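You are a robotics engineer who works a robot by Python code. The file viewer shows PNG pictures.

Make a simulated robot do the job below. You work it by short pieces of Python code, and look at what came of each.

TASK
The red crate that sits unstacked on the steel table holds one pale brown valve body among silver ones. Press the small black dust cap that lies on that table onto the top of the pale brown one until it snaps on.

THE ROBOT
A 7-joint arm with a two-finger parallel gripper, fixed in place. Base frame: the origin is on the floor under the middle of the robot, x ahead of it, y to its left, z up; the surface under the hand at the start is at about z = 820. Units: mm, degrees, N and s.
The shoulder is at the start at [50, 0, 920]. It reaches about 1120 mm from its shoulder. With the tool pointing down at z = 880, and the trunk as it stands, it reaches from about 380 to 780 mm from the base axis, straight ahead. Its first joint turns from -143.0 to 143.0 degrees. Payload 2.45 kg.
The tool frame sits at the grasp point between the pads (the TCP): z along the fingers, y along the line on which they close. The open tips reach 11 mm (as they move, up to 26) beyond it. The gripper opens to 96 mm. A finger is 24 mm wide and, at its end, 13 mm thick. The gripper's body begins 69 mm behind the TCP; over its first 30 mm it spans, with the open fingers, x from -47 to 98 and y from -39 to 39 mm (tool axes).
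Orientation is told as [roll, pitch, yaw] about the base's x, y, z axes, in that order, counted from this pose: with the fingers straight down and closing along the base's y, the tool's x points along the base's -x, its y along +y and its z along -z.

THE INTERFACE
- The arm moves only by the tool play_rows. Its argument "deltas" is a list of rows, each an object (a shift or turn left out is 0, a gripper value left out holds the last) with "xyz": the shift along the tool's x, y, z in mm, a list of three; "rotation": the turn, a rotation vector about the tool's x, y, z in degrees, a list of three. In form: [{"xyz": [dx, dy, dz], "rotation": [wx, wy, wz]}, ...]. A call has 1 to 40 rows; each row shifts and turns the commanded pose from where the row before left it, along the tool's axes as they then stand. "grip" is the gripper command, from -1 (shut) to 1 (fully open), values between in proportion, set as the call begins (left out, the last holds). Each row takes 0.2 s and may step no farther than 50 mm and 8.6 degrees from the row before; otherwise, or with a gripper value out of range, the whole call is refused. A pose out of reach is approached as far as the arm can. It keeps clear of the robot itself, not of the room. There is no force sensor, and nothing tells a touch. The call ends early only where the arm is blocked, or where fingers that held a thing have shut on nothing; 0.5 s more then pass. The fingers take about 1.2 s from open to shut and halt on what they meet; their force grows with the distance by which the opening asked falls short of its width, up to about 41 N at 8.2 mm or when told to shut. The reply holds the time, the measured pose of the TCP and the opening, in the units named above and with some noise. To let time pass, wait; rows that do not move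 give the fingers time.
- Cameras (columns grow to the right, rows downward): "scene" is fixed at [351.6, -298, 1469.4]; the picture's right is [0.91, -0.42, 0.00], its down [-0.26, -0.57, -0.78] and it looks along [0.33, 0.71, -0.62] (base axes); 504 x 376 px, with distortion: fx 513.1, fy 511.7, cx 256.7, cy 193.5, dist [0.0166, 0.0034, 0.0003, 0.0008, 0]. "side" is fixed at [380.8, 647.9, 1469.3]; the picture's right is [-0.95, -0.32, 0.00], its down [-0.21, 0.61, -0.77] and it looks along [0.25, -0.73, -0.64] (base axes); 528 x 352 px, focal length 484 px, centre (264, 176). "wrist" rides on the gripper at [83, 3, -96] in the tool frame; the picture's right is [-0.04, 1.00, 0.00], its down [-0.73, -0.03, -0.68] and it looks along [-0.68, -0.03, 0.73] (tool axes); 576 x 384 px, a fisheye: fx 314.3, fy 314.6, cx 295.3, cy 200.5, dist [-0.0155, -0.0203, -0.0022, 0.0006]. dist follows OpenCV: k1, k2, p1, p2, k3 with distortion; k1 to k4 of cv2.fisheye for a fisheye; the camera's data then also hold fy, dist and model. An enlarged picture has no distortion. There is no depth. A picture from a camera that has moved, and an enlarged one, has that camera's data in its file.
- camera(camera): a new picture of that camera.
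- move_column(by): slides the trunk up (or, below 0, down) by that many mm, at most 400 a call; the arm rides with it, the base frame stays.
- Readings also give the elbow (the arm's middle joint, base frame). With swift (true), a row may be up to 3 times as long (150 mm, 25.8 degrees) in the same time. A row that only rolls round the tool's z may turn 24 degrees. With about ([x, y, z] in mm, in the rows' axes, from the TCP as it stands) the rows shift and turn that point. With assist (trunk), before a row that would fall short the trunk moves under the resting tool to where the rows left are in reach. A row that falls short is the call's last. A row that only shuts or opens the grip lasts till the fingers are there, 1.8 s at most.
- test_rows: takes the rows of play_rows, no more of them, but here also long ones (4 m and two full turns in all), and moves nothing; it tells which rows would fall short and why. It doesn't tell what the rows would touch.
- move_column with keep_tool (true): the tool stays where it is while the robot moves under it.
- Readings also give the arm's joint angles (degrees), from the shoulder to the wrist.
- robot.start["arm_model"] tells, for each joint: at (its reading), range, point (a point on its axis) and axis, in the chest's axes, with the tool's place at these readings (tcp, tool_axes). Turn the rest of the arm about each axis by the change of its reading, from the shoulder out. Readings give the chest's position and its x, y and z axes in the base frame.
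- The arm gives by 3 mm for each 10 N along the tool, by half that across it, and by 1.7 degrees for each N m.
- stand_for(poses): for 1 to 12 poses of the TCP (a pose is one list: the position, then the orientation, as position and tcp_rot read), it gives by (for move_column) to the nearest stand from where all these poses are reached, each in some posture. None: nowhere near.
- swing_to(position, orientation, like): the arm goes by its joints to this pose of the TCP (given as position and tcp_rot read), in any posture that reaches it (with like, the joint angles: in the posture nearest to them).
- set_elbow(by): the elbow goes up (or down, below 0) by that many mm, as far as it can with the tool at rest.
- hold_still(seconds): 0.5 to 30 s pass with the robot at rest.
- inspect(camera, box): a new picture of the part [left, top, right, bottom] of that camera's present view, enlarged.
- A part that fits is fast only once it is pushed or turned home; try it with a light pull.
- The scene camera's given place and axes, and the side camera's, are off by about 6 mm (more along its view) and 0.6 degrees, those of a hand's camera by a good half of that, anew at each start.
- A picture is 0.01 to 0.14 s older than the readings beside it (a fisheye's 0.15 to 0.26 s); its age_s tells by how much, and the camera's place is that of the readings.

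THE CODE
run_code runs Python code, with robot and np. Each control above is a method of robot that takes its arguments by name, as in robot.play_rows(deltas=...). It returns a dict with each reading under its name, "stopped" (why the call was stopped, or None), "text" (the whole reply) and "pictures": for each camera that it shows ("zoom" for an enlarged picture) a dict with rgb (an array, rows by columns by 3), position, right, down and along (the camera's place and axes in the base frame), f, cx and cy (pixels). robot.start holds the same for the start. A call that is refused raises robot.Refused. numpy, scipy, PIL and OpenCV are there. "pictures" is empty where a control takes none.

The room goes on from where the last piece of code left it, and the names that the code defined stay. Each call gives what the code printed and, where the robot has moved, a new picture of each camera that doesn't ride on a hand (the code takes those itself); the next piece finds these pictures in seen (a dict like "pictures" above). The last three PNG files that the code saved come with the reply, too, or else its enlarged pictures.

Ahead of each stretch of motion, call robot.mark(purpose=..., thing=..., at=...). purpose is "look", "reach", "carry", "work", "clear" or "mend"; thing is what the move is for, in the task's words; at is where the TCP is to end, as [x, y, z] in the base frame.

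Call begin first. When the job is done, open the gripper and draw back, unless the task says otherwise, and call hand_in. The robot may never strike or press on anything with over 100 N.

Request:
begin()

```text
The code runs in /workdir/runs/start0.
time_s: 0.0
position: [597.7, 63.0, 1060.8]
tcp_rot: [0.0, 0.0, 0.1]
width: 96.1
joint angles: [7.7, 10.3, -10.9, 16.4, 18.7, 27.4, 1.2]
elbow: [379.2, 55.9, 1391.7]
trunk travel left (down, up): [-580.0, 60.0]
chest position: [-0.2, -0.1, 1004.9]
chest axes: [[1.0, -0.0002, 0.0], [0.0002, 1.0, -0.0001], [0.0, 0.0001, 1.0]]
at 0 s; pictures: scene, side
```

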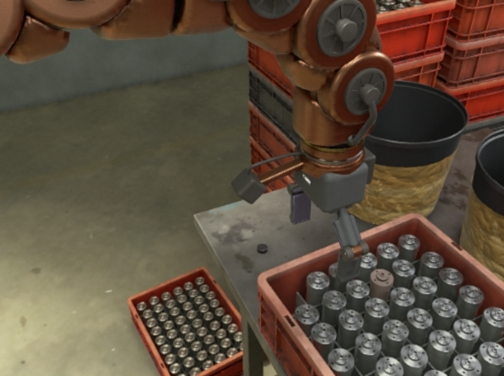

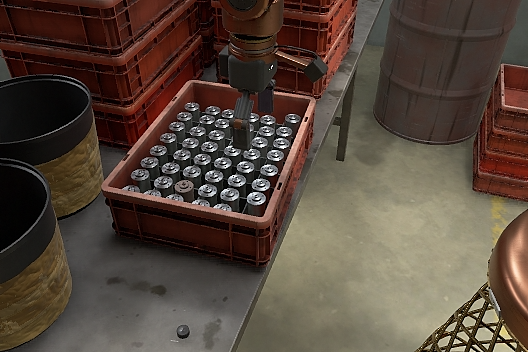

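```python
print(robot.start.keys())
print(robot.start['arm_model'])
from PIL import Image
def sv(p,n): Image.fromarray(p['rgb']).save(n)
Z={}
def insp(cam,box,name):
    r=robot.inspect(camera=cam,box=box); p=r['pictures']['zoom']; Z[name]=p; sv(p,name+'.png'); print(name,{k:(v if k!='rgb' else v.shape) for k,v in p.items()}); return p
insp('scene',[232,226,292,271],'sc_cap')
insp('side',[153,312,213,352],'sd_cap')
r=robot.camera(camera='wrist'); W0=r['pictures']['wrist']; sv(W0,'w0.png'); print({k:v for k,v in W0.items() if k!='rgb'})
```

```text
dict_keys(['stopped', 'text', 'time_s', 'position', 'tcp_rot', 'width', 'joint angles', 'elbow', 'trunk travel left (down, up)', 'chest position', 'chest axes', 'pictures', 'arm_model'])
{'at': [7.72, 10.33, -10.87, 16.35, 18.7, 27.38, 1.24], 'range': [[-141.0, 141.0], [-24.0, 37.0], [-36.0, 36.0], [-17.0, 37.0], [-164.0, 164.0], [-39.0, 39.0], [-172.0, 172.0]], 'point': [[50.0, -0.1, -84.9], [86.7, -5.1, 133.9], [159.0, -1.7, 252.3], [378.5, 58.6, 387.5], [447.5, 60.1, 378.0], [597.7, 63.4, 267.4], [597.7, 63.4, 207.4]], 'axis': [[0.0, 0.0001, -1.0], [0.4029, 2.9728, 0.0004], [1.699, -0.2301, -1.0298], [-0.2571, 3.7844, -1.2698], [0.9904, 0.0214, -0.1367], [-0.0648, 2.9993, 0.0003], [0.0, 0.0001, -1.0]], 'slides': [False, False, False, False, False, False, False], 'tcp': [597.7, 63.4, 55.8], 'tool_axes': [[-1.0, 0.0001, 0.0], [0.0001, 1.0, 0.0001], [0.0, 0.0001, -1.0]]}
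sc_cap {'position': array([ 351.6, -298. , 1469.4]), 'right': array([ 0.9093, -0.4161,  0.    ]), 'down': array([-0.2586, -0.5651, -0.7834]), 'along': array([ 0.326 ,  0.7124, -0.6215]), 'f': 4282.4, 'cx': 207.6, 'cy': -272.1, 'age_s': 0.064, 'rgb': (376, 504, 3)}
sd_cap {'position': array([ 380.8,  647.9, 1469.3]), 'right': array([-0.9461, -0.3238,  0.    ]), 'down': array([-0.2074,  0.6061, -0.7679]), 'along': array([ 0.2486, -0.7265, -0.6406]), 'f': 4255.3, 'cx': 976.8, 'cy': -1196.8, 'age_s': 0.117, 'rgb': (352, 528, 3)}
{'position': array([ 514.5,   67.5, 1156.5]), 'right': array([4.080e-02, 9.992e-01, 5.000e-04]), 'down': array([ 0.7327, -0.0302,  0.6798]), 'along': array([ 0.6792, -0.0273, -0.7334]), 'f': 314.3, 'cx': 295.3, 'cy': 200.5, 'fy': 314.6, 'dist': array([-0.0155, -0.0203, -0.0022,  0.0006]), 'model': 'fisheye', 'age_s': 0.23}
at 0 s; pictures: sc_cap.png, sd_cap.png, w0.png
```

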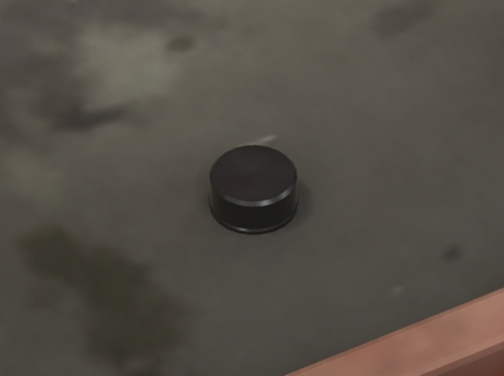

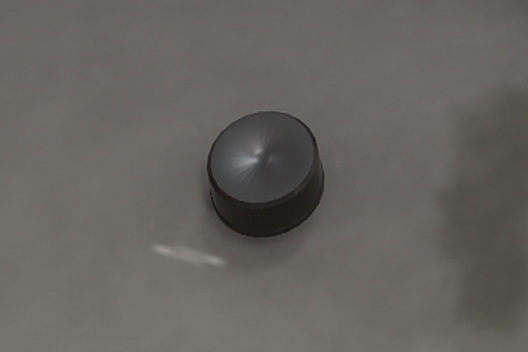

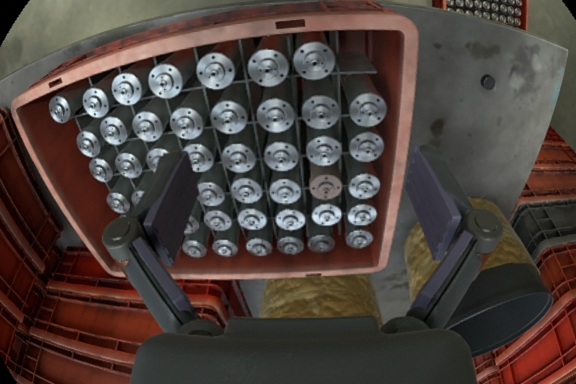

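```python
insp('scene',[352,256,412,301],'sc_v')
insp('side',[154,170,214,210],'sd_v')
insp('wrist',[281,155,371,215],'w_v')
```

```text
sc_v {'position': array([ 351.6, -298. , 1469.4]), 'right': array([ 0.9093, -0.4161,  0.    ]), 'down': array([-0.2586, -0.5651, -0.7834]), 'along': array([ 0.326 ,  0.7124, -0.6215]), 'f': 4290.2, 'cx': -793.3, 'cy': -523.1, 'age_s': 0.064, 'rgb': (376, 504, 3)}
sd_v {'position': array([ 380.8,  647.9, 1469.3]), 'right': array([-0.9461, -0.3238,  0.    ]), 'down': array([-0.2074,  0.6061, -0.7679]), 'along': array([ 0.2486, -0.7265, -0.6406]), 'f': 4255.3, 'cx': 968.0, 'cy': 52.8, 'age_s': 0.117, 'rgb': (352, 528, 3)}
w_v {'position': array([ 514.5,   67.5, 1156.5]), 'right': array([4.080e-02, 9.992e-01, 5.000e-04]), 'down': array([ 0.7327, -0.0302,  0.6798]), 'along': array([ 0.6792, -0.0273, -0.7334]), 'f': 1962.3, 'cx': 90.1, 'cy': 387.8, 'age_s': 0.23, 'rgb': (576, 576, 3)}
at 0 s; pictures: sc_v.png, sd_v.png, w_v.png
```

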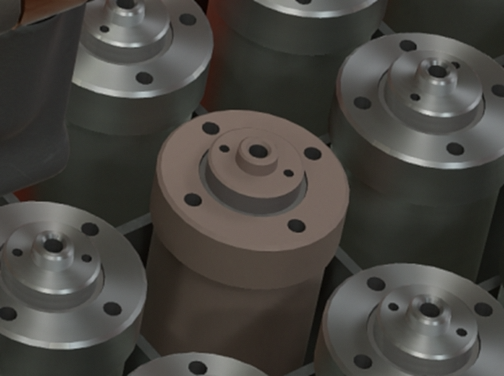

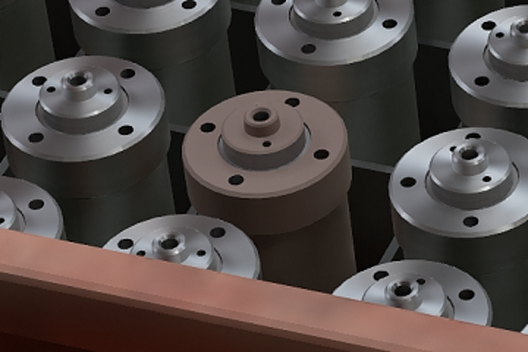

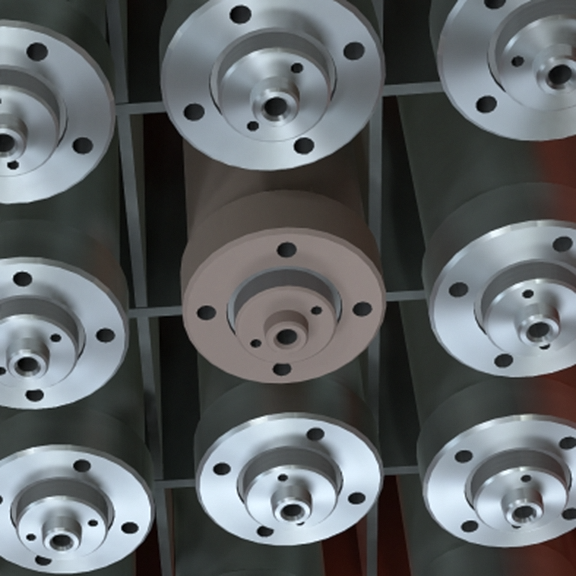

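```python
insp('wrist',[463,57,513,107],'w_cap')
def ray(p,u,v):
    d=np.array(p['along'])+np.array(p['right'])*(u-p['cx'])/p['f']+np.array(p['down'])*(v-p['cy'])/p.get('fy',p['f'])
    return np.array(p['position']),d/np.linalg.norm(d)
def tri(rs):
    A=np.zeros((3,3));b=np.zeros(3)
    for o,d in rs:
        M=np.eye(3)-np.outer(d,d);A+=M;b+=M@o
    x=np.linalg.solve(A,b)
    return x,[np.round((np.eye(3)-np.outer(d,d))@(x-o),1) for o,d in rs]
def onz(r,z):
    o,d=r;return o+d*(z-o[2])/d[2]
def proj(p,X):
    d=np.array(X)-p['position'];z=d@p['along']
    return np.stack([p['cx']+p['f']*(d@p['right'])/z,p['cy']+p['f']*(d@p['down'])/z],-1)
rv=[ray(Z['sc_v'],259,151),ray(Z['sd_v'],260,116),ray(Z['w_v'],286,336)]
print(tri(rv)); print(tri(rv[:2]))
rc=[ray(Z['sc_cap'],253.5,174),ray(Z['sd_cap'],262,157)]
print(tri(rc))
```

```text
w_cap {'position': array([ 514.5,   67.5, 1156.5]), 'right': array([4.080e-02, 9.992e-01, 5.000e-04]), 'down': array([ 0.7327, -0.0302,  0.6798]), 'along': array([ 0.6792, -0.0273, -0.7334]), 'f': 1754.1, 'cx': -1085.6, 'cy': 1136.9, 'age_s': 0.23, 'rgb': (576, 576, 3)}
(array([723.75177692,  88.21695522, 919.60443293]), [array([-2.7,  1.6, -0.7]), array([2.7, 0.7, 0.9]), array([ 0.1, -2.4, -0.2])])
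(array([723.95134437,  86.40770202, 919.22138479]), [array([-2.3,  0.1, -1.5]), array([ 2.3, -0.1,  1.5])])
(array([632.65703084, 297.53261609, 823.47055831]), [array([-2.2,  0.1, -0.9]), array([ 2.2, -0.1,  0.9])])
at 0 s; pictures: w_cap.png
```

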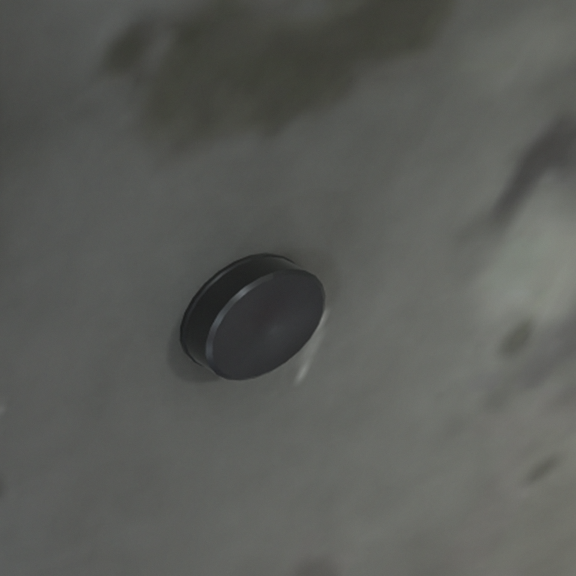

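```python
rc=[ray(Z['sc_cap'],253.5,174),ray(Z['sd_cap'],262,157),ray(Z['w_cap'],269,326)]
print(tri(rc))
from scipy.spatial.transform import Rotation as Rot
R0=np.diag([-1.,1,-1])
def Rt(rpy): return Rot.from_euler('xyz',rpy,degrees=True).as_matrix()@R0
r=robot.camera(camera='scene'); print(r['text'])
print(robot.stand_for(poses=[[632,297,840,0,0,0],[632,297,1000,0,0,0],[724,88,1000,0,0,0],[724,88,930,0,0,0]])['text'])
insp('scene',[270,170,400,300],'sc_g')
insp('side',[195,70,315,150],'sd_g')
insp('wrist',[100,100,500,340],'w_g')
```

```text
(array([631.31846565, 300.13432779, 827.17880589]), [array([-3.2,  3.5,  1.9]), array([2.4, 0.4, 0.7]), array([ 0.8, -3.9, -2.6])])
taken
by: 0.0
sc_g {'position': array([ 351.6, -298. , 1469.4]), 'right': array([ 0.9093, -0.4161,  0.    ]), 'down': array([-0.2586, -0.5651, -0.7834]), 'along': array([ 0.326 ,  0.7124, -0.6215]), 'f': 1483.5, 'cx': 26.0, 'cy': 67.9, 'age_s': 0.064, 'rgb': (376, 504, 3)}
sd_g {'position': array([ 380.8,  647.9, 1469.3]), 'right': array([-0.9461, -0.3238,  0.    ]), 'down': array([-0.2074,  0.6061, -0.7679]), 'along': array([ 0.2486, -0.7265, -0.6406]), 'f': 2127.6, 'cx': 303.6, 'cy': 466.4, 'age_s': 0.117, 'rgb': (352, 528, 3)}
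w_g {'position': array([ 514.5,   67.5, 1156.5]), 'right': array([4.080e-02, 9.992e-01, 5.000e-04]), 'down': array([ 0.7327, -0.0302,  0.6798]), 'along': array([ 0.6792, -0.0273, -0.7334]), 'f': 347.8, 'cx': 278.0, 'cy': 255.8, 'age_s': 0.23, 'rgb': (576, 576, 3)}
at 0 s; pictures: scene, side, sc_g.png, sd_g.png, w_g.png
```

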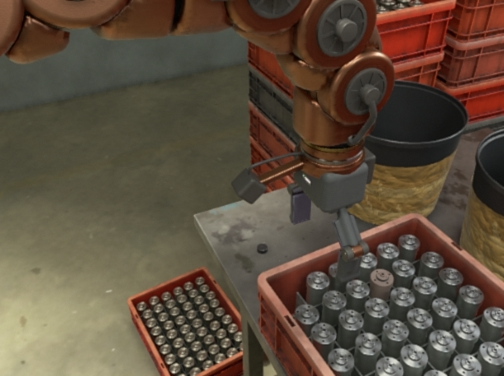

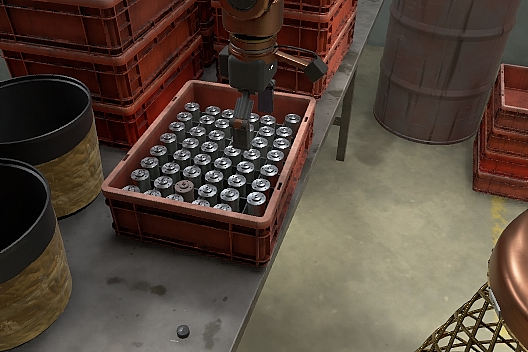

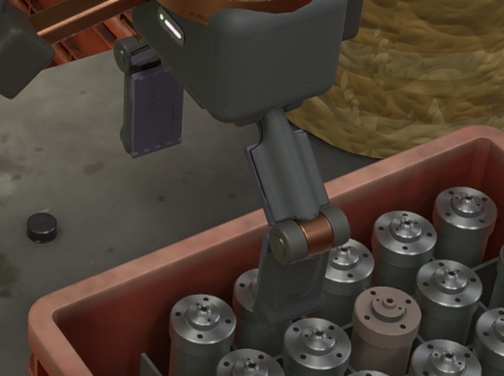

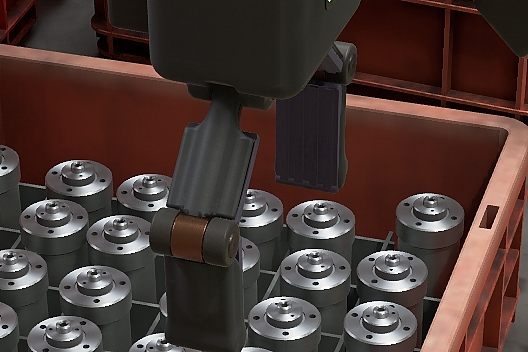

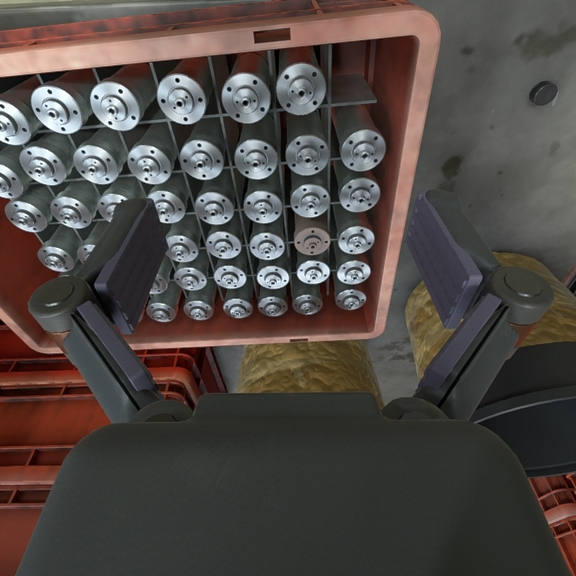

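```python
print('rim',tri([ray(Z['sd_g'],491,217),ray(Z['w_g'],272,36)]))
zr=tri([ray(Z['sd_g'],491,217),ray(Z['w_g'],272,36)])[0][2]
for uv in [(440,30),(412,200),(384,335)]: print(onz(ray(Z['w_g'],*uv),zr))
def q(cam,box,name,save=False):
    r=robot.inspect(camera=cam,box=box); p=r['pictures']['zoom']; Z[name]=p
    if save: sv(p,name+'.png')
    return p
for i,b in enumerate([[420,20,516,116],[470,50,566,146],[410,100,506,196],[460,110,556,206],[290,90,386,186],[290,165,386,261],[210,90,306,186],[210,165,306,261]]):
    q('wrist',b,f'p0_t{i}')
q('wrist',[400,135,520,275],'p0_fR',True);q('wrist',[90,135,210,275],'p0_fL',True)
print(robot.test_rows(deltas=[{'xyz':[-34,237,60]},{'xyz':[0,0,155]},{'xyz':[0,0,-170]},{'xyz':[-92,-212,0]},{'xyz':[0,0,80]}])['text'])
```

```text
rim (array([ 521.41976874,   65.16585382, 1081.64679249]), [array([6.7, 0.7, 1.2]), array([-6.7, -0.7, -1.2])])
[ 528.68138791   96.67109535 1081.64679249]
[ 565.81093144   99.71698105 1081.64679249]
[ 625.5911988   102.48464701 1081.64679249]
every row is in reach
at 0 s; pictures: scene, side, p0_fR.png, p0_fL.png
```

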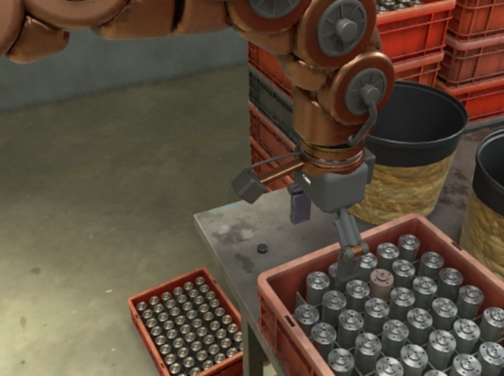

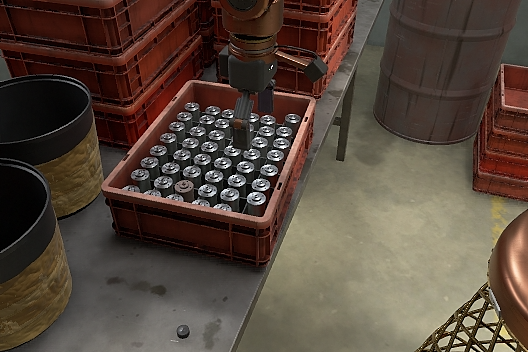

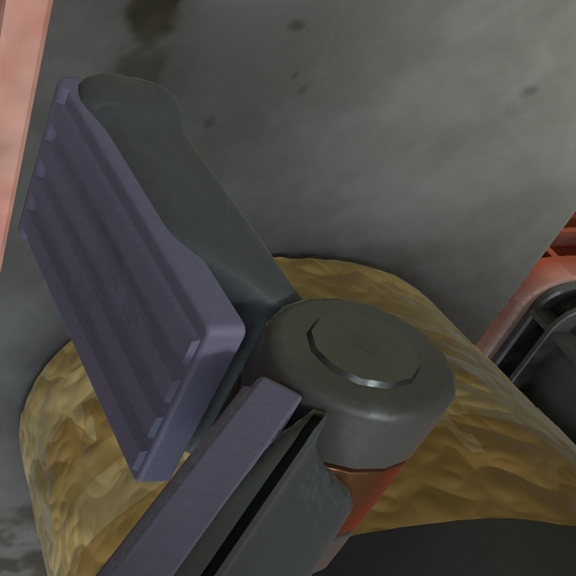

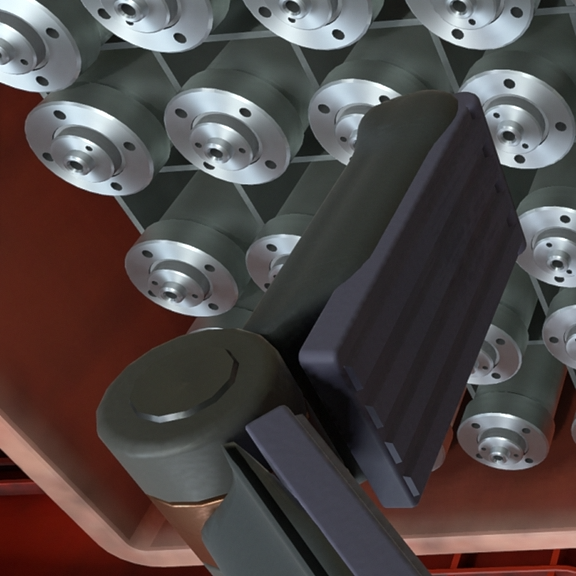

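```python
S=robot.start['pictures']
x,e=tri([ray(Z['sc_g'],33,308),ray(Z['w_g'],433,14),ray(S['side'],269,227)]);print(x,e)
zr=x[2]
for uv in [(440,30),(412,200),(384,335)]: print(onz(ray(Z['w_g'],*uv),zr))
# bucket bases on the table
for uv in [(71,280),(55,320),(10,350)]: print(onz(ray(S['side'],*uv),818))
```

```text
[550.69229458 148.21716876 930.12377312] [array([-8.1,  1.6, -1.8]), array([ 1. , -1.5, -0.4]), array([ 7.1, -0.1,  2.2])]
[557.3883303  155.72123619 930.12377312]
[669.67805373 164.93281355 930.12377312]
[850.4696566  173.30297963 930.12377312]
[850.90354693 270.4681615  818.        ]
[827.1536964  343.63570394 818.        ]
[857.35998539 407.55419032 818.        ]
at 0 s; pictures: none, as the robot has not moved
```

```python
cmd=np.array([597.7,63.0,1060.8]); Rc=Rt([0,0,0.05])
def bez(P,n):
    P=np.array(P,float); t=np.linspace(0,1,400)[:,None]
    from math import comb
    k=len(P)-1; C=sum(comb(k,i)*t**i*(1-t)**(k-i)*P[i] for i in range(k+1))
    s=np.r_[0,np.cumsum(np.linalg.norm(np.diff(C,axis=0),axis=1))]
    u=np.arange(1,n+1)/n; u=(3*u**2-2*u**3)*s[-1]
    return np.stack([np.interp(u,s,C[:,j]) for j in range(3)],1)
def rows_for(pts):
    rows=[];c=cmd.copy()
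    for p in pts:
        rows.append({'xyz':[float(a) for a in Rc.T@(p-c)]}); c=p
    return rows
LOG=[]
def go(pts,grip=None):
    global cmd
    kw={} if grip is None else {'grip':grip}
    r=robot.play_rows(deltas=rows_for(np.array(pts,float)),**kw); cmd=np.array(pts[-1],float); LOG.append(r)
    print('cmd',cmd);print(r['text']); return r
T=[631,300,890]
pts=bez([cmd,[620,220,1060],[631,300,1030],T],13)
print(np.round(pts)); print(robot.test_rows(deltas=rows_for(pts))['text'])
robot.mark(purpose='reach',thing='small black dust cap',at=[631,300,846])
r=go(pts,grip=-0.25)
r=robot.camera(camera='wrist'); W1=r['pictures']['wrist']; sv(W1,'w1.png'); print({k:v for k,v in W1.items() if k!='rgb'})
```

```text
[[ 599.   69. 1061.]
 [ 601.   85. 1060.]
 [ 604.  109. 1060.]
 [ 609.  139. 1057.]
 [ 613.  174. 1052.]
 [ 619.  211. 1042.]
 [ 623.  246. 1024.]
 [ 627.  273.  997.]
 [ 629.  289.  966.]
 [ 631.  297.  936.]
 [ 631.  299.  912.]
 [ 631.  300.  896.]
 [ 631.  300.  890.]]
every row is in reach
cmd [631. 300. 890.]
time_s: 3.0
position: [632.9, 302.0, 888.9]
tcp_rot: [0.0, 0.1, 0.0]
width: 35.8
joint angles: [-1.3, 20.3, -18.6, 9.2, 17.6, 25.9, 31.0]
elbow: [448.5, 191.9, 1234.6]
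joints allow a turn about the tool's z of: [140.0, -210.0]
trunk travel left (down, up): [-580.0, 60.0]
chest position: [-0.1, -0.0, 1004.9]
chest axes: [[1.0, 0.0, -0.0001], [0.0, 1.0, -0.0002], [0.0001, 0.0002, 1.0]]
{'position': array([552.5, 306.4, 985.4]), 'right': array([4.180e-02, 9.992e-01, 5.000e-04]), 'down': array([ 0.7341, -0.0311,  0.6783]), 'along': array([ 0.6778, -0.028 , -0.7348]), 'f': 314.3, 'cx': 295.3, 'cy': 200.5, 'fy': 314.6, 'dist': array([-0.0155, -0.0203, -0.0022,  0.0006]), 'model': 'fisheye', 'age_s': 0.228}
at 3 s; pictures: scene, side, w1.png
```

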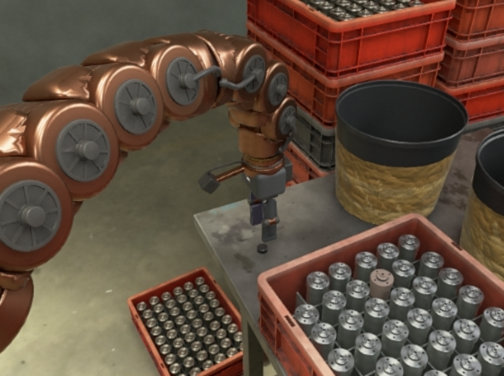

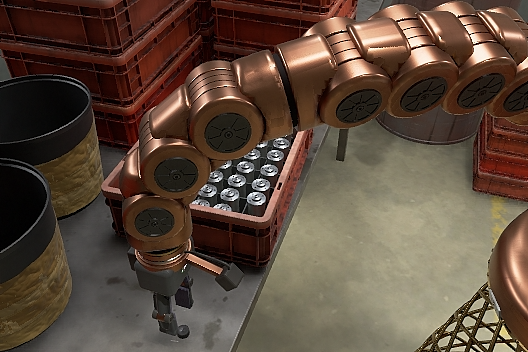

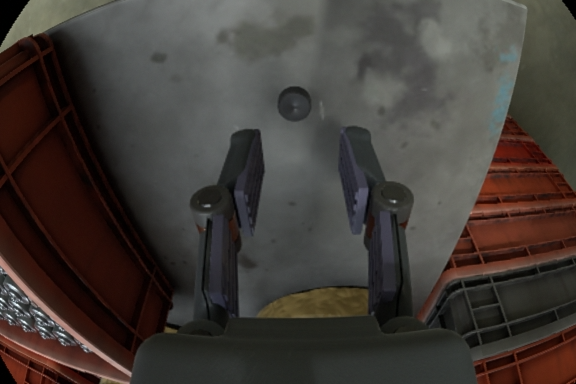

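```python
for i in range(3):
    r=robot.camera(camera='wrist'); W1=r['pictures']['wrist']; print(W1['position'],W1['along'],[ (k,v) for k,v in r.items() if k not in('pictures',)])
insp('wrist',[262,72,326,136],'p1_cap')
insp('scene',[232,195,312,260],'p1_sc')
insp('side',[130,280,220,345],'p1_sd')
```

```text
[552.5 306.4 985.4] [ 0.6778 -0.028  -0.7348] [('stopped', None), ('text', 'taken'), ('taken', '')]
[552.5 306.4 985.4] [ 0.6778 -0.028  -0.7348] [('stopped', None), ('text', 'taken'), ('taken', '')]
[552.5 306.4 985.4] [ 0.6778 -0.028  -0.7348] [('stopped', None), ('text', 'taken'), ('taken', '')]
p1_cap {'position': array([552.5, 306.4, 985.4]), 'right': array([4.180e-02, 9.992e-01, 5.000e-04]), 'down': array([ 0.7341, -0.0311,  0.6783]), 'along': array([ 0.6778, -0.028 , -0.7348]), 'f': 2148.7, 'cx': 297.4, 'cy': 980.0, 'age_s': 0.228, 'rgb': (576, 576, 3)}
p1_sc {'position': array([ 351.6, -298. , 1469.4]), 'right': array([ 0.9093, -0.4161,  0.    ]), 'down': array([-0.2586, -0.5651, -0.7834]), 'along': array([ 0.326 ,  0.7124, -0.6215]), 'f': 2963.1, 'cx': 163.5, 'cy': -8.6, 'age_s': 0.128, 'rgb': (376, 504, 3)}
p1_sd {'position': array([ 380.8,  647.9, 1469.3]), 'right': array([-0.9461, -0.3238,  0.    ]), 'down': array([-0.2074,  0.6061, -0.7679]), 'along': array([ 0.2486, -0.7265, -0.6406]), 'f': 2618.6, 'cx': 746.0, 'cy': -563.2, 'age_s': 0.114, 'rgb': (352, 528, 3)}
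at 3 s; pictures: p1_cap.png, p1_sc.png, p1_sd.png
```

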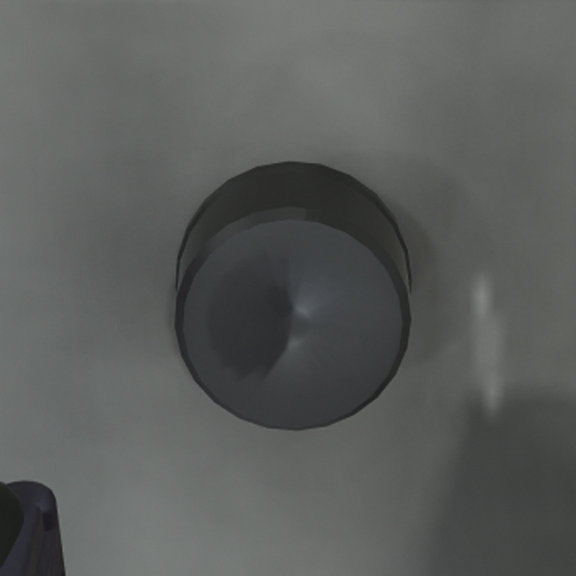

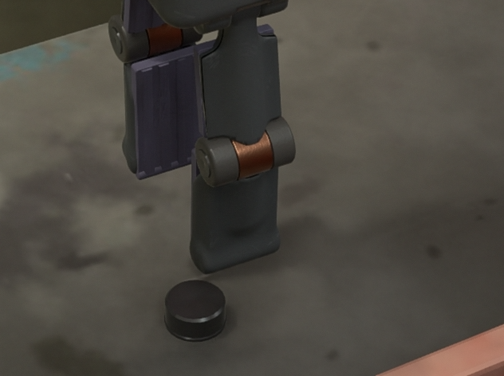

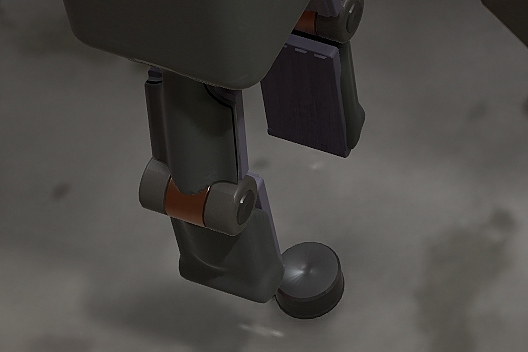

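```python
r=robot.hold_still(seconds=0.5); print(r['text'])
r=robot.camera(camera='wrist'); W1b=r['pictures']['wrist']; print(W1b['position'],W1b['along'],W1b['right'])
insp('wrist',[262,72,326,136],'p1b_cap')
```

```text
time_s: 3.5
position: [632.9, 301.9, 888.9]
tcp_rot: [0.0, 0.1, 0.0]
width: 35.8
joint angles: [-1.4, 20.3, -18.6, 9.3, 17.6, 25.8, 31.0]
elbow: [448.5, 191.9, 1234.6]
trunk travel left (down, up): [-580.0, 60.0]
chest position: [-0.2, -0.0, 1004.9]
chest axes: [[1.0, 0.0, 0.0], [0.0, 1.0, -0.0002], [0.0, 0.0002, 1.0]]
[552.4 306.3 985.4] [ 0.6786 -0.0277 -0.734 ] [4.180e-02 9.992e-01 9.000e-04]
p1b_cap {'position': array([552.4, 306.3, 985.4]), 'right': array([4.180e-02, 9.992e-01, 9.000e-04]), 'down': array([ 0.7332, -0.0314,  0.6792]), 'along': array([ 0.6786, -0.0277, -0.734 ]), 'f': 2148.7, 'cx': 297.4, 'cy': 980.0, 'age_s': 0.237, 'rgb': (576, 576, 3)}
at 4 s; pictures: scene, side, p1b_cap.png
```

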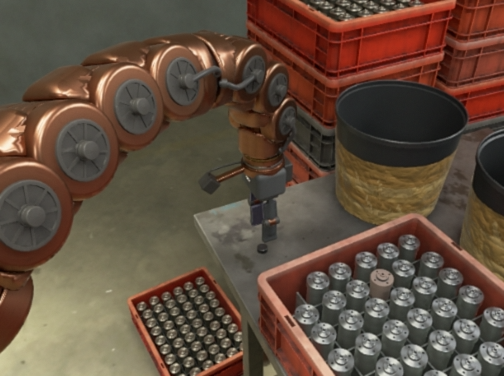

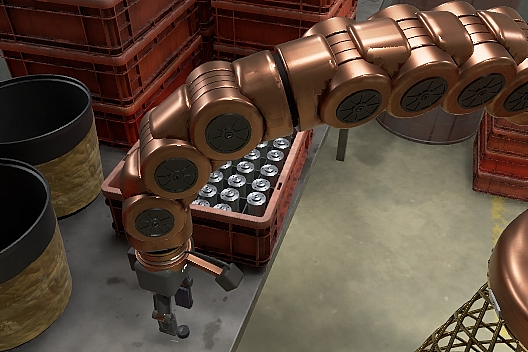

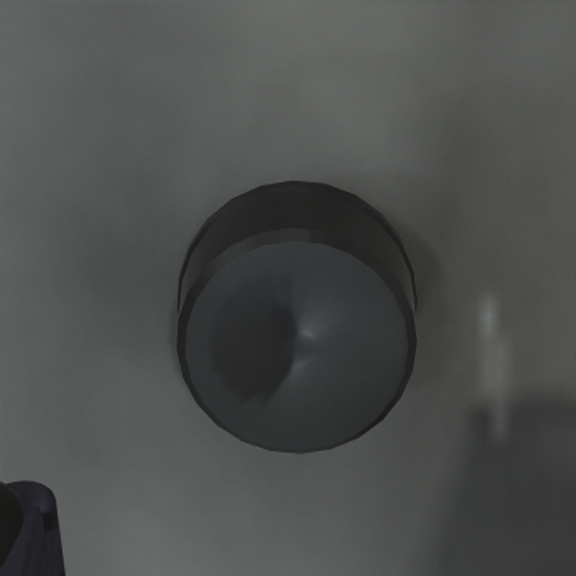

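```python
insp('scene',[240,198,300,258],'p1b_sc')
insp('side',[150,280,210,340],'p1b_sd')
insp('wrist',[225,110,375,245],'p1b_f')
for n in ['p1b_sc','p1b_sd','p1b_f']:
    im=Image.fromarray(np.clip(255*(Z[n]['rgb']/255.)**0.6,0,255).astype('uint8')); im.resize((im.width*2,im.height*2),Image.BICUBIC).save(n+'.png')
```

```text
p1b_sc {'position': array([ 351.6, -298. , 1469.4]), 'right': array([ 0.9093, -0.4161,  0.    ]), 'down': array([-0.2586, -0.5651, -0.7834]), 'along': array([ 0.326 ,  0.7124, -0.6215]), 'f': 3210.4, 'cx': 168.7, 'cy': -28.4, 'age_s': 0.105, 'rgb': (376, 504, 3)}
p1b_sd {'position': array([ 380.8,  647.9, 1469.3]), 'right': array([-0.9461, -0.3238,  0.    ]), 'down': array([-0.2074,  0.6061, -0.7679]), 'along': array([ 0.2486, -0.7265, -0.6406]), 'f': 2836.9, 'cx': 756.8, 'cy': -610.1, 'age_s': 0.09, 'rgb': (352, 528, 3)}
p1b_f {'position': array([552.4, 306.3, 985.4]), 'right': array([4.180e-02, 9.992e-01, 9.000e-04]), 'down': array([ 0.7332, -0.0314,  0.6792]), 'along': array([ 0.6786, -0.0277, -0.734 ]), 'f': 1147.0, 'cx': 268.8, 'cy': 378.2, 'age_s': 0.237, 'rgb': (576, 576, 3)}
at 4 s; pictures: p1b_sc.png, p1b_sd.png, p1b_f.png
```

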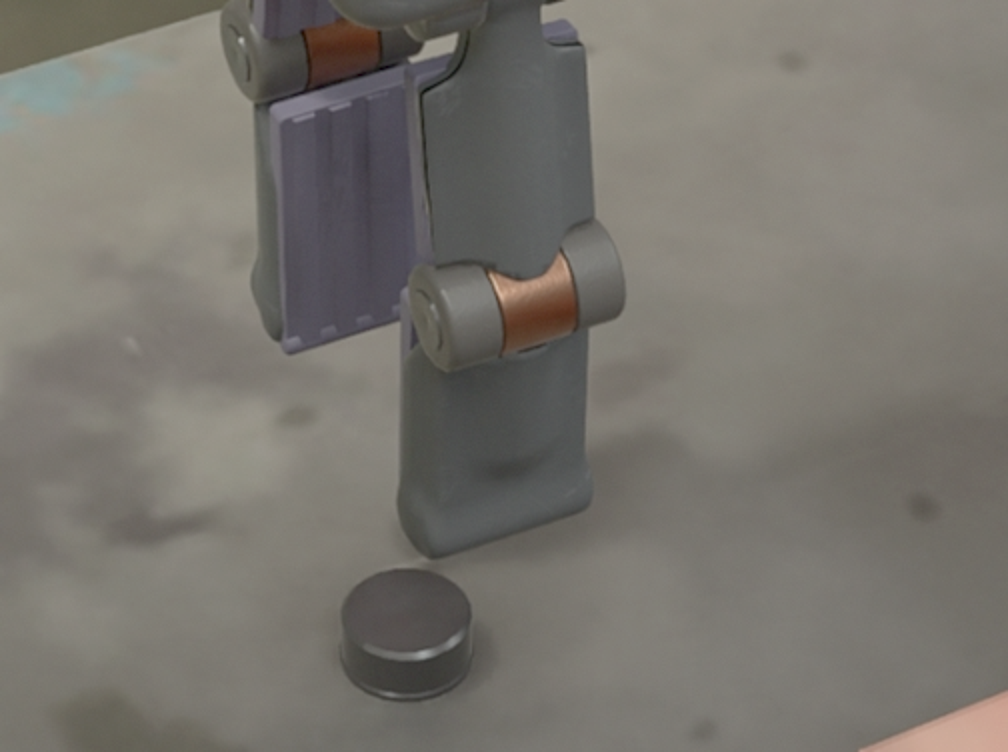

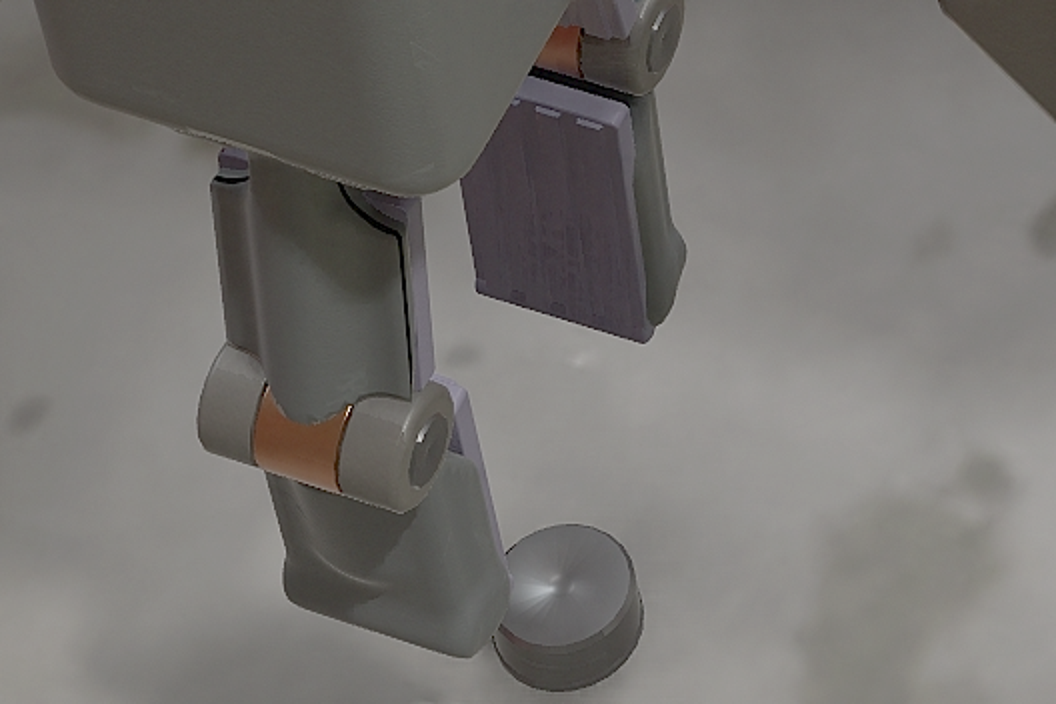

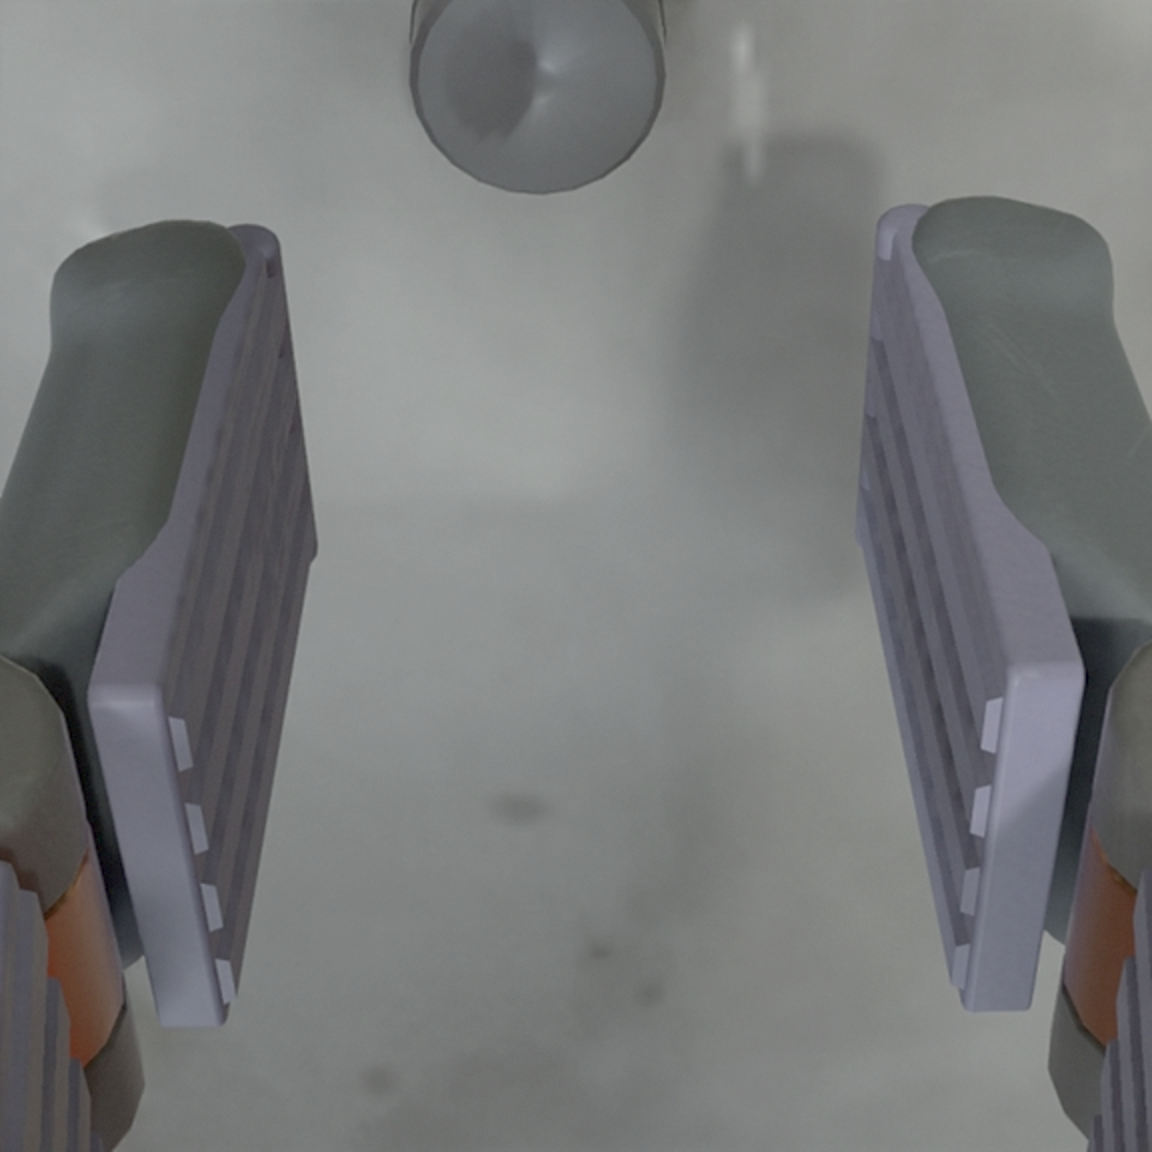

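```python
def r2(n,u,v): return ray(Z[n],(u-0.5)/2,(v-0.5)/2)
def pair(ra,rb,w):
    # points a on ra, b on rb with b-a=(0,w,0)
    A=np.stack([-ra[1],rb[1]],1); t,res,_,_=np.linalg.lstsq(A,np.array([0,w,0.]),rcond=None)
    a=ra[0]+t[0]*ra[1]; b=rb[0]+t[1]*rb[1]; return np.round(a,2),np.round(b,2),np.round((a+b)/2,2)
for nm,a,b in [('tip near',(279,240),(877,220)),('tip far',(318,552),(856,535)),('base near',(162,692),(1010,672)),('base far',(228,1022),(964,1006))]:
    print(nm,pair(r2('p1b_f',*a),r2('p1b_f',*b),35.8))
print('open')
for nm,a,b in [('tip near',(478,97),(59,83)),('tip far',(526,248),(19,230)),('base near',(338,360),(207,328)),('base far',(417,505),(138,478))]:
    print(nm,pair(ray(Z['p0_fL'],*a),ray(Z['p0_fR'],*b),96.1))
print('cap wrist only',tri([ray(Z['w_cap'],269,326),ray(Z['p1b_cap'],297,345)]))
print('cap all',tri(rc+[ray(Z['p1b_cap'],297,345)]))
for z in [824,826,828,830,832]:
    p=Z['p1b_cap']; print(z,onz(ray(p,297,345),z), np.linalg.norm(onz(ray(p,177,345),z-.8)-onz(ray(p,417,340),z-.8)))
# pad corners seen from fixed cameras
def ony(r,y): o,d=r; return o+d*(y-o[1])/d[1]
print('scene +y pad near tip',ony(r2('p1b_sc',288,354),301.9+17.9))
print('side -y pad tips',ony(r2('p1b_sd',648,344),301.9-17.9),ony(r2('p1b_sd',476,292),301.9-17.9))
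```

```text
tip near (array([622.48, 287.91, 863.18]), array([622.6 , 323.71, 863.26]), array([622.54, 305.81, 863.22]))
tip far (array([645.65, 287.81, 863.73]), array([645.72, 323.61, 863.78]), array([645.68, 305.71, 863.75]))
base near (array([615.76, 287.75, 912.08]), array([615.99, 323.55, 912.28]), array([615.87, 305.65, 912.18]))
base far (array([637.32, 287.65, 911.92]), array([637.47, 323.45, 912.09]), array([637.4 , 305.55, 912.  ]))
open
tip near (array([ 583.92,   19.04, 1049.34]), array([ 584.54,  115.13, 1049.74]), array([ 584.23,   67.09, 1049.54]))
tip far (array([ 607.65,   18.88, 1049.89]), array([ 607.94,  114.98, 1050.14]), array([ 607.79,   66.93, 1050.02]))
base near (array([ 582.13,   18.76, 1093.3 ]), array([ 582.26,  114.86, 1093.44]), array([ 582.2 ,   66.81, 1093.37]))
base far (array([ 603.9 ,   18.72, 1093.45]), array([ 604.23,  114.82, 1093.92]), array([ 604.06,   66.77, 1093.68]))
cap wrist only (array([629.67924181, 303.3124384 , 830.40580186]), [array([-0.6, -0.1, -0.3]), array([0.6, 0.1, 0.3])])
cap all (array([631.4506295 , 301.24576828, 826.44243188]), [array([-3.4,  3.8,  2. ]), array([2.5, 1.6, 0.1]), array([ 0.6, -3.5, -2.4]), array([ 0.4, -1.9,  0.2])])
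824 [632.15897487 303.08719571 824.        ] 19.372004043883244
826 [631.17063566 303.12700741 826.        ] 19.133138395993203
828 [630.18229644 303.16681911 828.        ] 18.8942727481031
830 [629.19395722 303.20663081 830.        ] 18.65540710021311
832 [628.205618   303.24644251 832.        ] 18.416541452323063
scene +y pad near tip [626.53971956 319.8        858.83909429]
side -y pad tips [620.43268004 284.         861.24342142] [644.45494729 284.         861.18424985]
at 4 s; pictures: none, as the robot has not moved
```

```python
def off(r,X): o,d=r; return (np.eye(3)-np.outer(d,d))@(np.array(X)-o)
osc=off(r2('p1b_sc',287,352),[622.6,323.7,863.25]); osd=(off(r2('p1b_sd',648,343),[622.5,287.9,863.2])+off(r2('p1b_sd',476,291),[645.65,287.8,863.7]))/2
print(osc,osd)
sh=lambda r,o:(r[0]+o,r[1])
a=sh(ray(Z['sc_cap'],253.5,173),osc); b=sh(ray(Z['sd_cap'],262,157),osd); c=ray(Z['p1b_cap'],297,345)
print(tri([a,b]));print(tri([a,c]));print(tri([b,c]));print(tri([a,b,c]))
import cv2
from scipy.optimize import least_squares
from scipy.ndimage import map_coordinates, gaussian_filter
def circ(C,r,n=120,a0=0,a1=360):
    t=np.radians(np.linspace(a0,a1,n)); return np.array(C)+r*np.stack([np.cos(t),np.sin(t),0*t],1)
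def draw(n,cs,out,k=2,o=np.zeros(3),g=0.6):
    p=Z[n]; im=cv2.resize(np.clip(255*(p['rgb']/255.)**g,0,255).astype('uint8'),None,fx=k,fy=k,interpolation=cv2.INTER_CUBIC)
    for i,(C,r) in enumerate(cs):
        for uv in proj(p,circ(np.array(C)-o,r,73)):
            cv2.circle(im,(int(round((uv[0]+.5)*k-.5)),int(round((uv[1]+.5)*k-.5))),1,[(255,0,0),(0,255,0),(0,128,255),(255,255,0),(255,0,255)][i%5],-1)
    Image.fromarray(im).save(out)
C=tri([a,b,c])[0]
cs=[(C,8.7),(C-[0,0,.8],9.45),(C-[0,0,9],9.8)]
draw('p1b_cap',cs,'a.png');draw('sc_cap',cs,'b.png',o=osc,k=3);draw('sd_cap',cs,'c.png',o=osd,k=3)
```

```text
[-3.43727985  4.68585205  3.19673377] [ 2.64579297  2.42796103 -0.36405328]
(array([631.44384155, 302.67823058, 827.1912652 ]), [array([-0.3,  0. , -0.1]), array([ 0.3, -0. ,  0.1])])
(array([631.49336948, 303.15946818, 826.51045609]), [array([-0.5, -0. , -0.2]), array([0.5, 0. , 0.2])])
(array([630.66973066, 303.10585753, 827.63726482]), [array([-0.2,  0.1, -0.1]), array([ 0.2, -0.1,  0.1])])
(array([631.2449596 , 302.87470632, 827.00728685]), [array([-0.5,  0.1, -0.2]), array([ 0.1,  0.2, -0.1]), array([ 0.5, -0.3,  0.2])])
at 4 s; pictures: a.png, b.png, c.png
```

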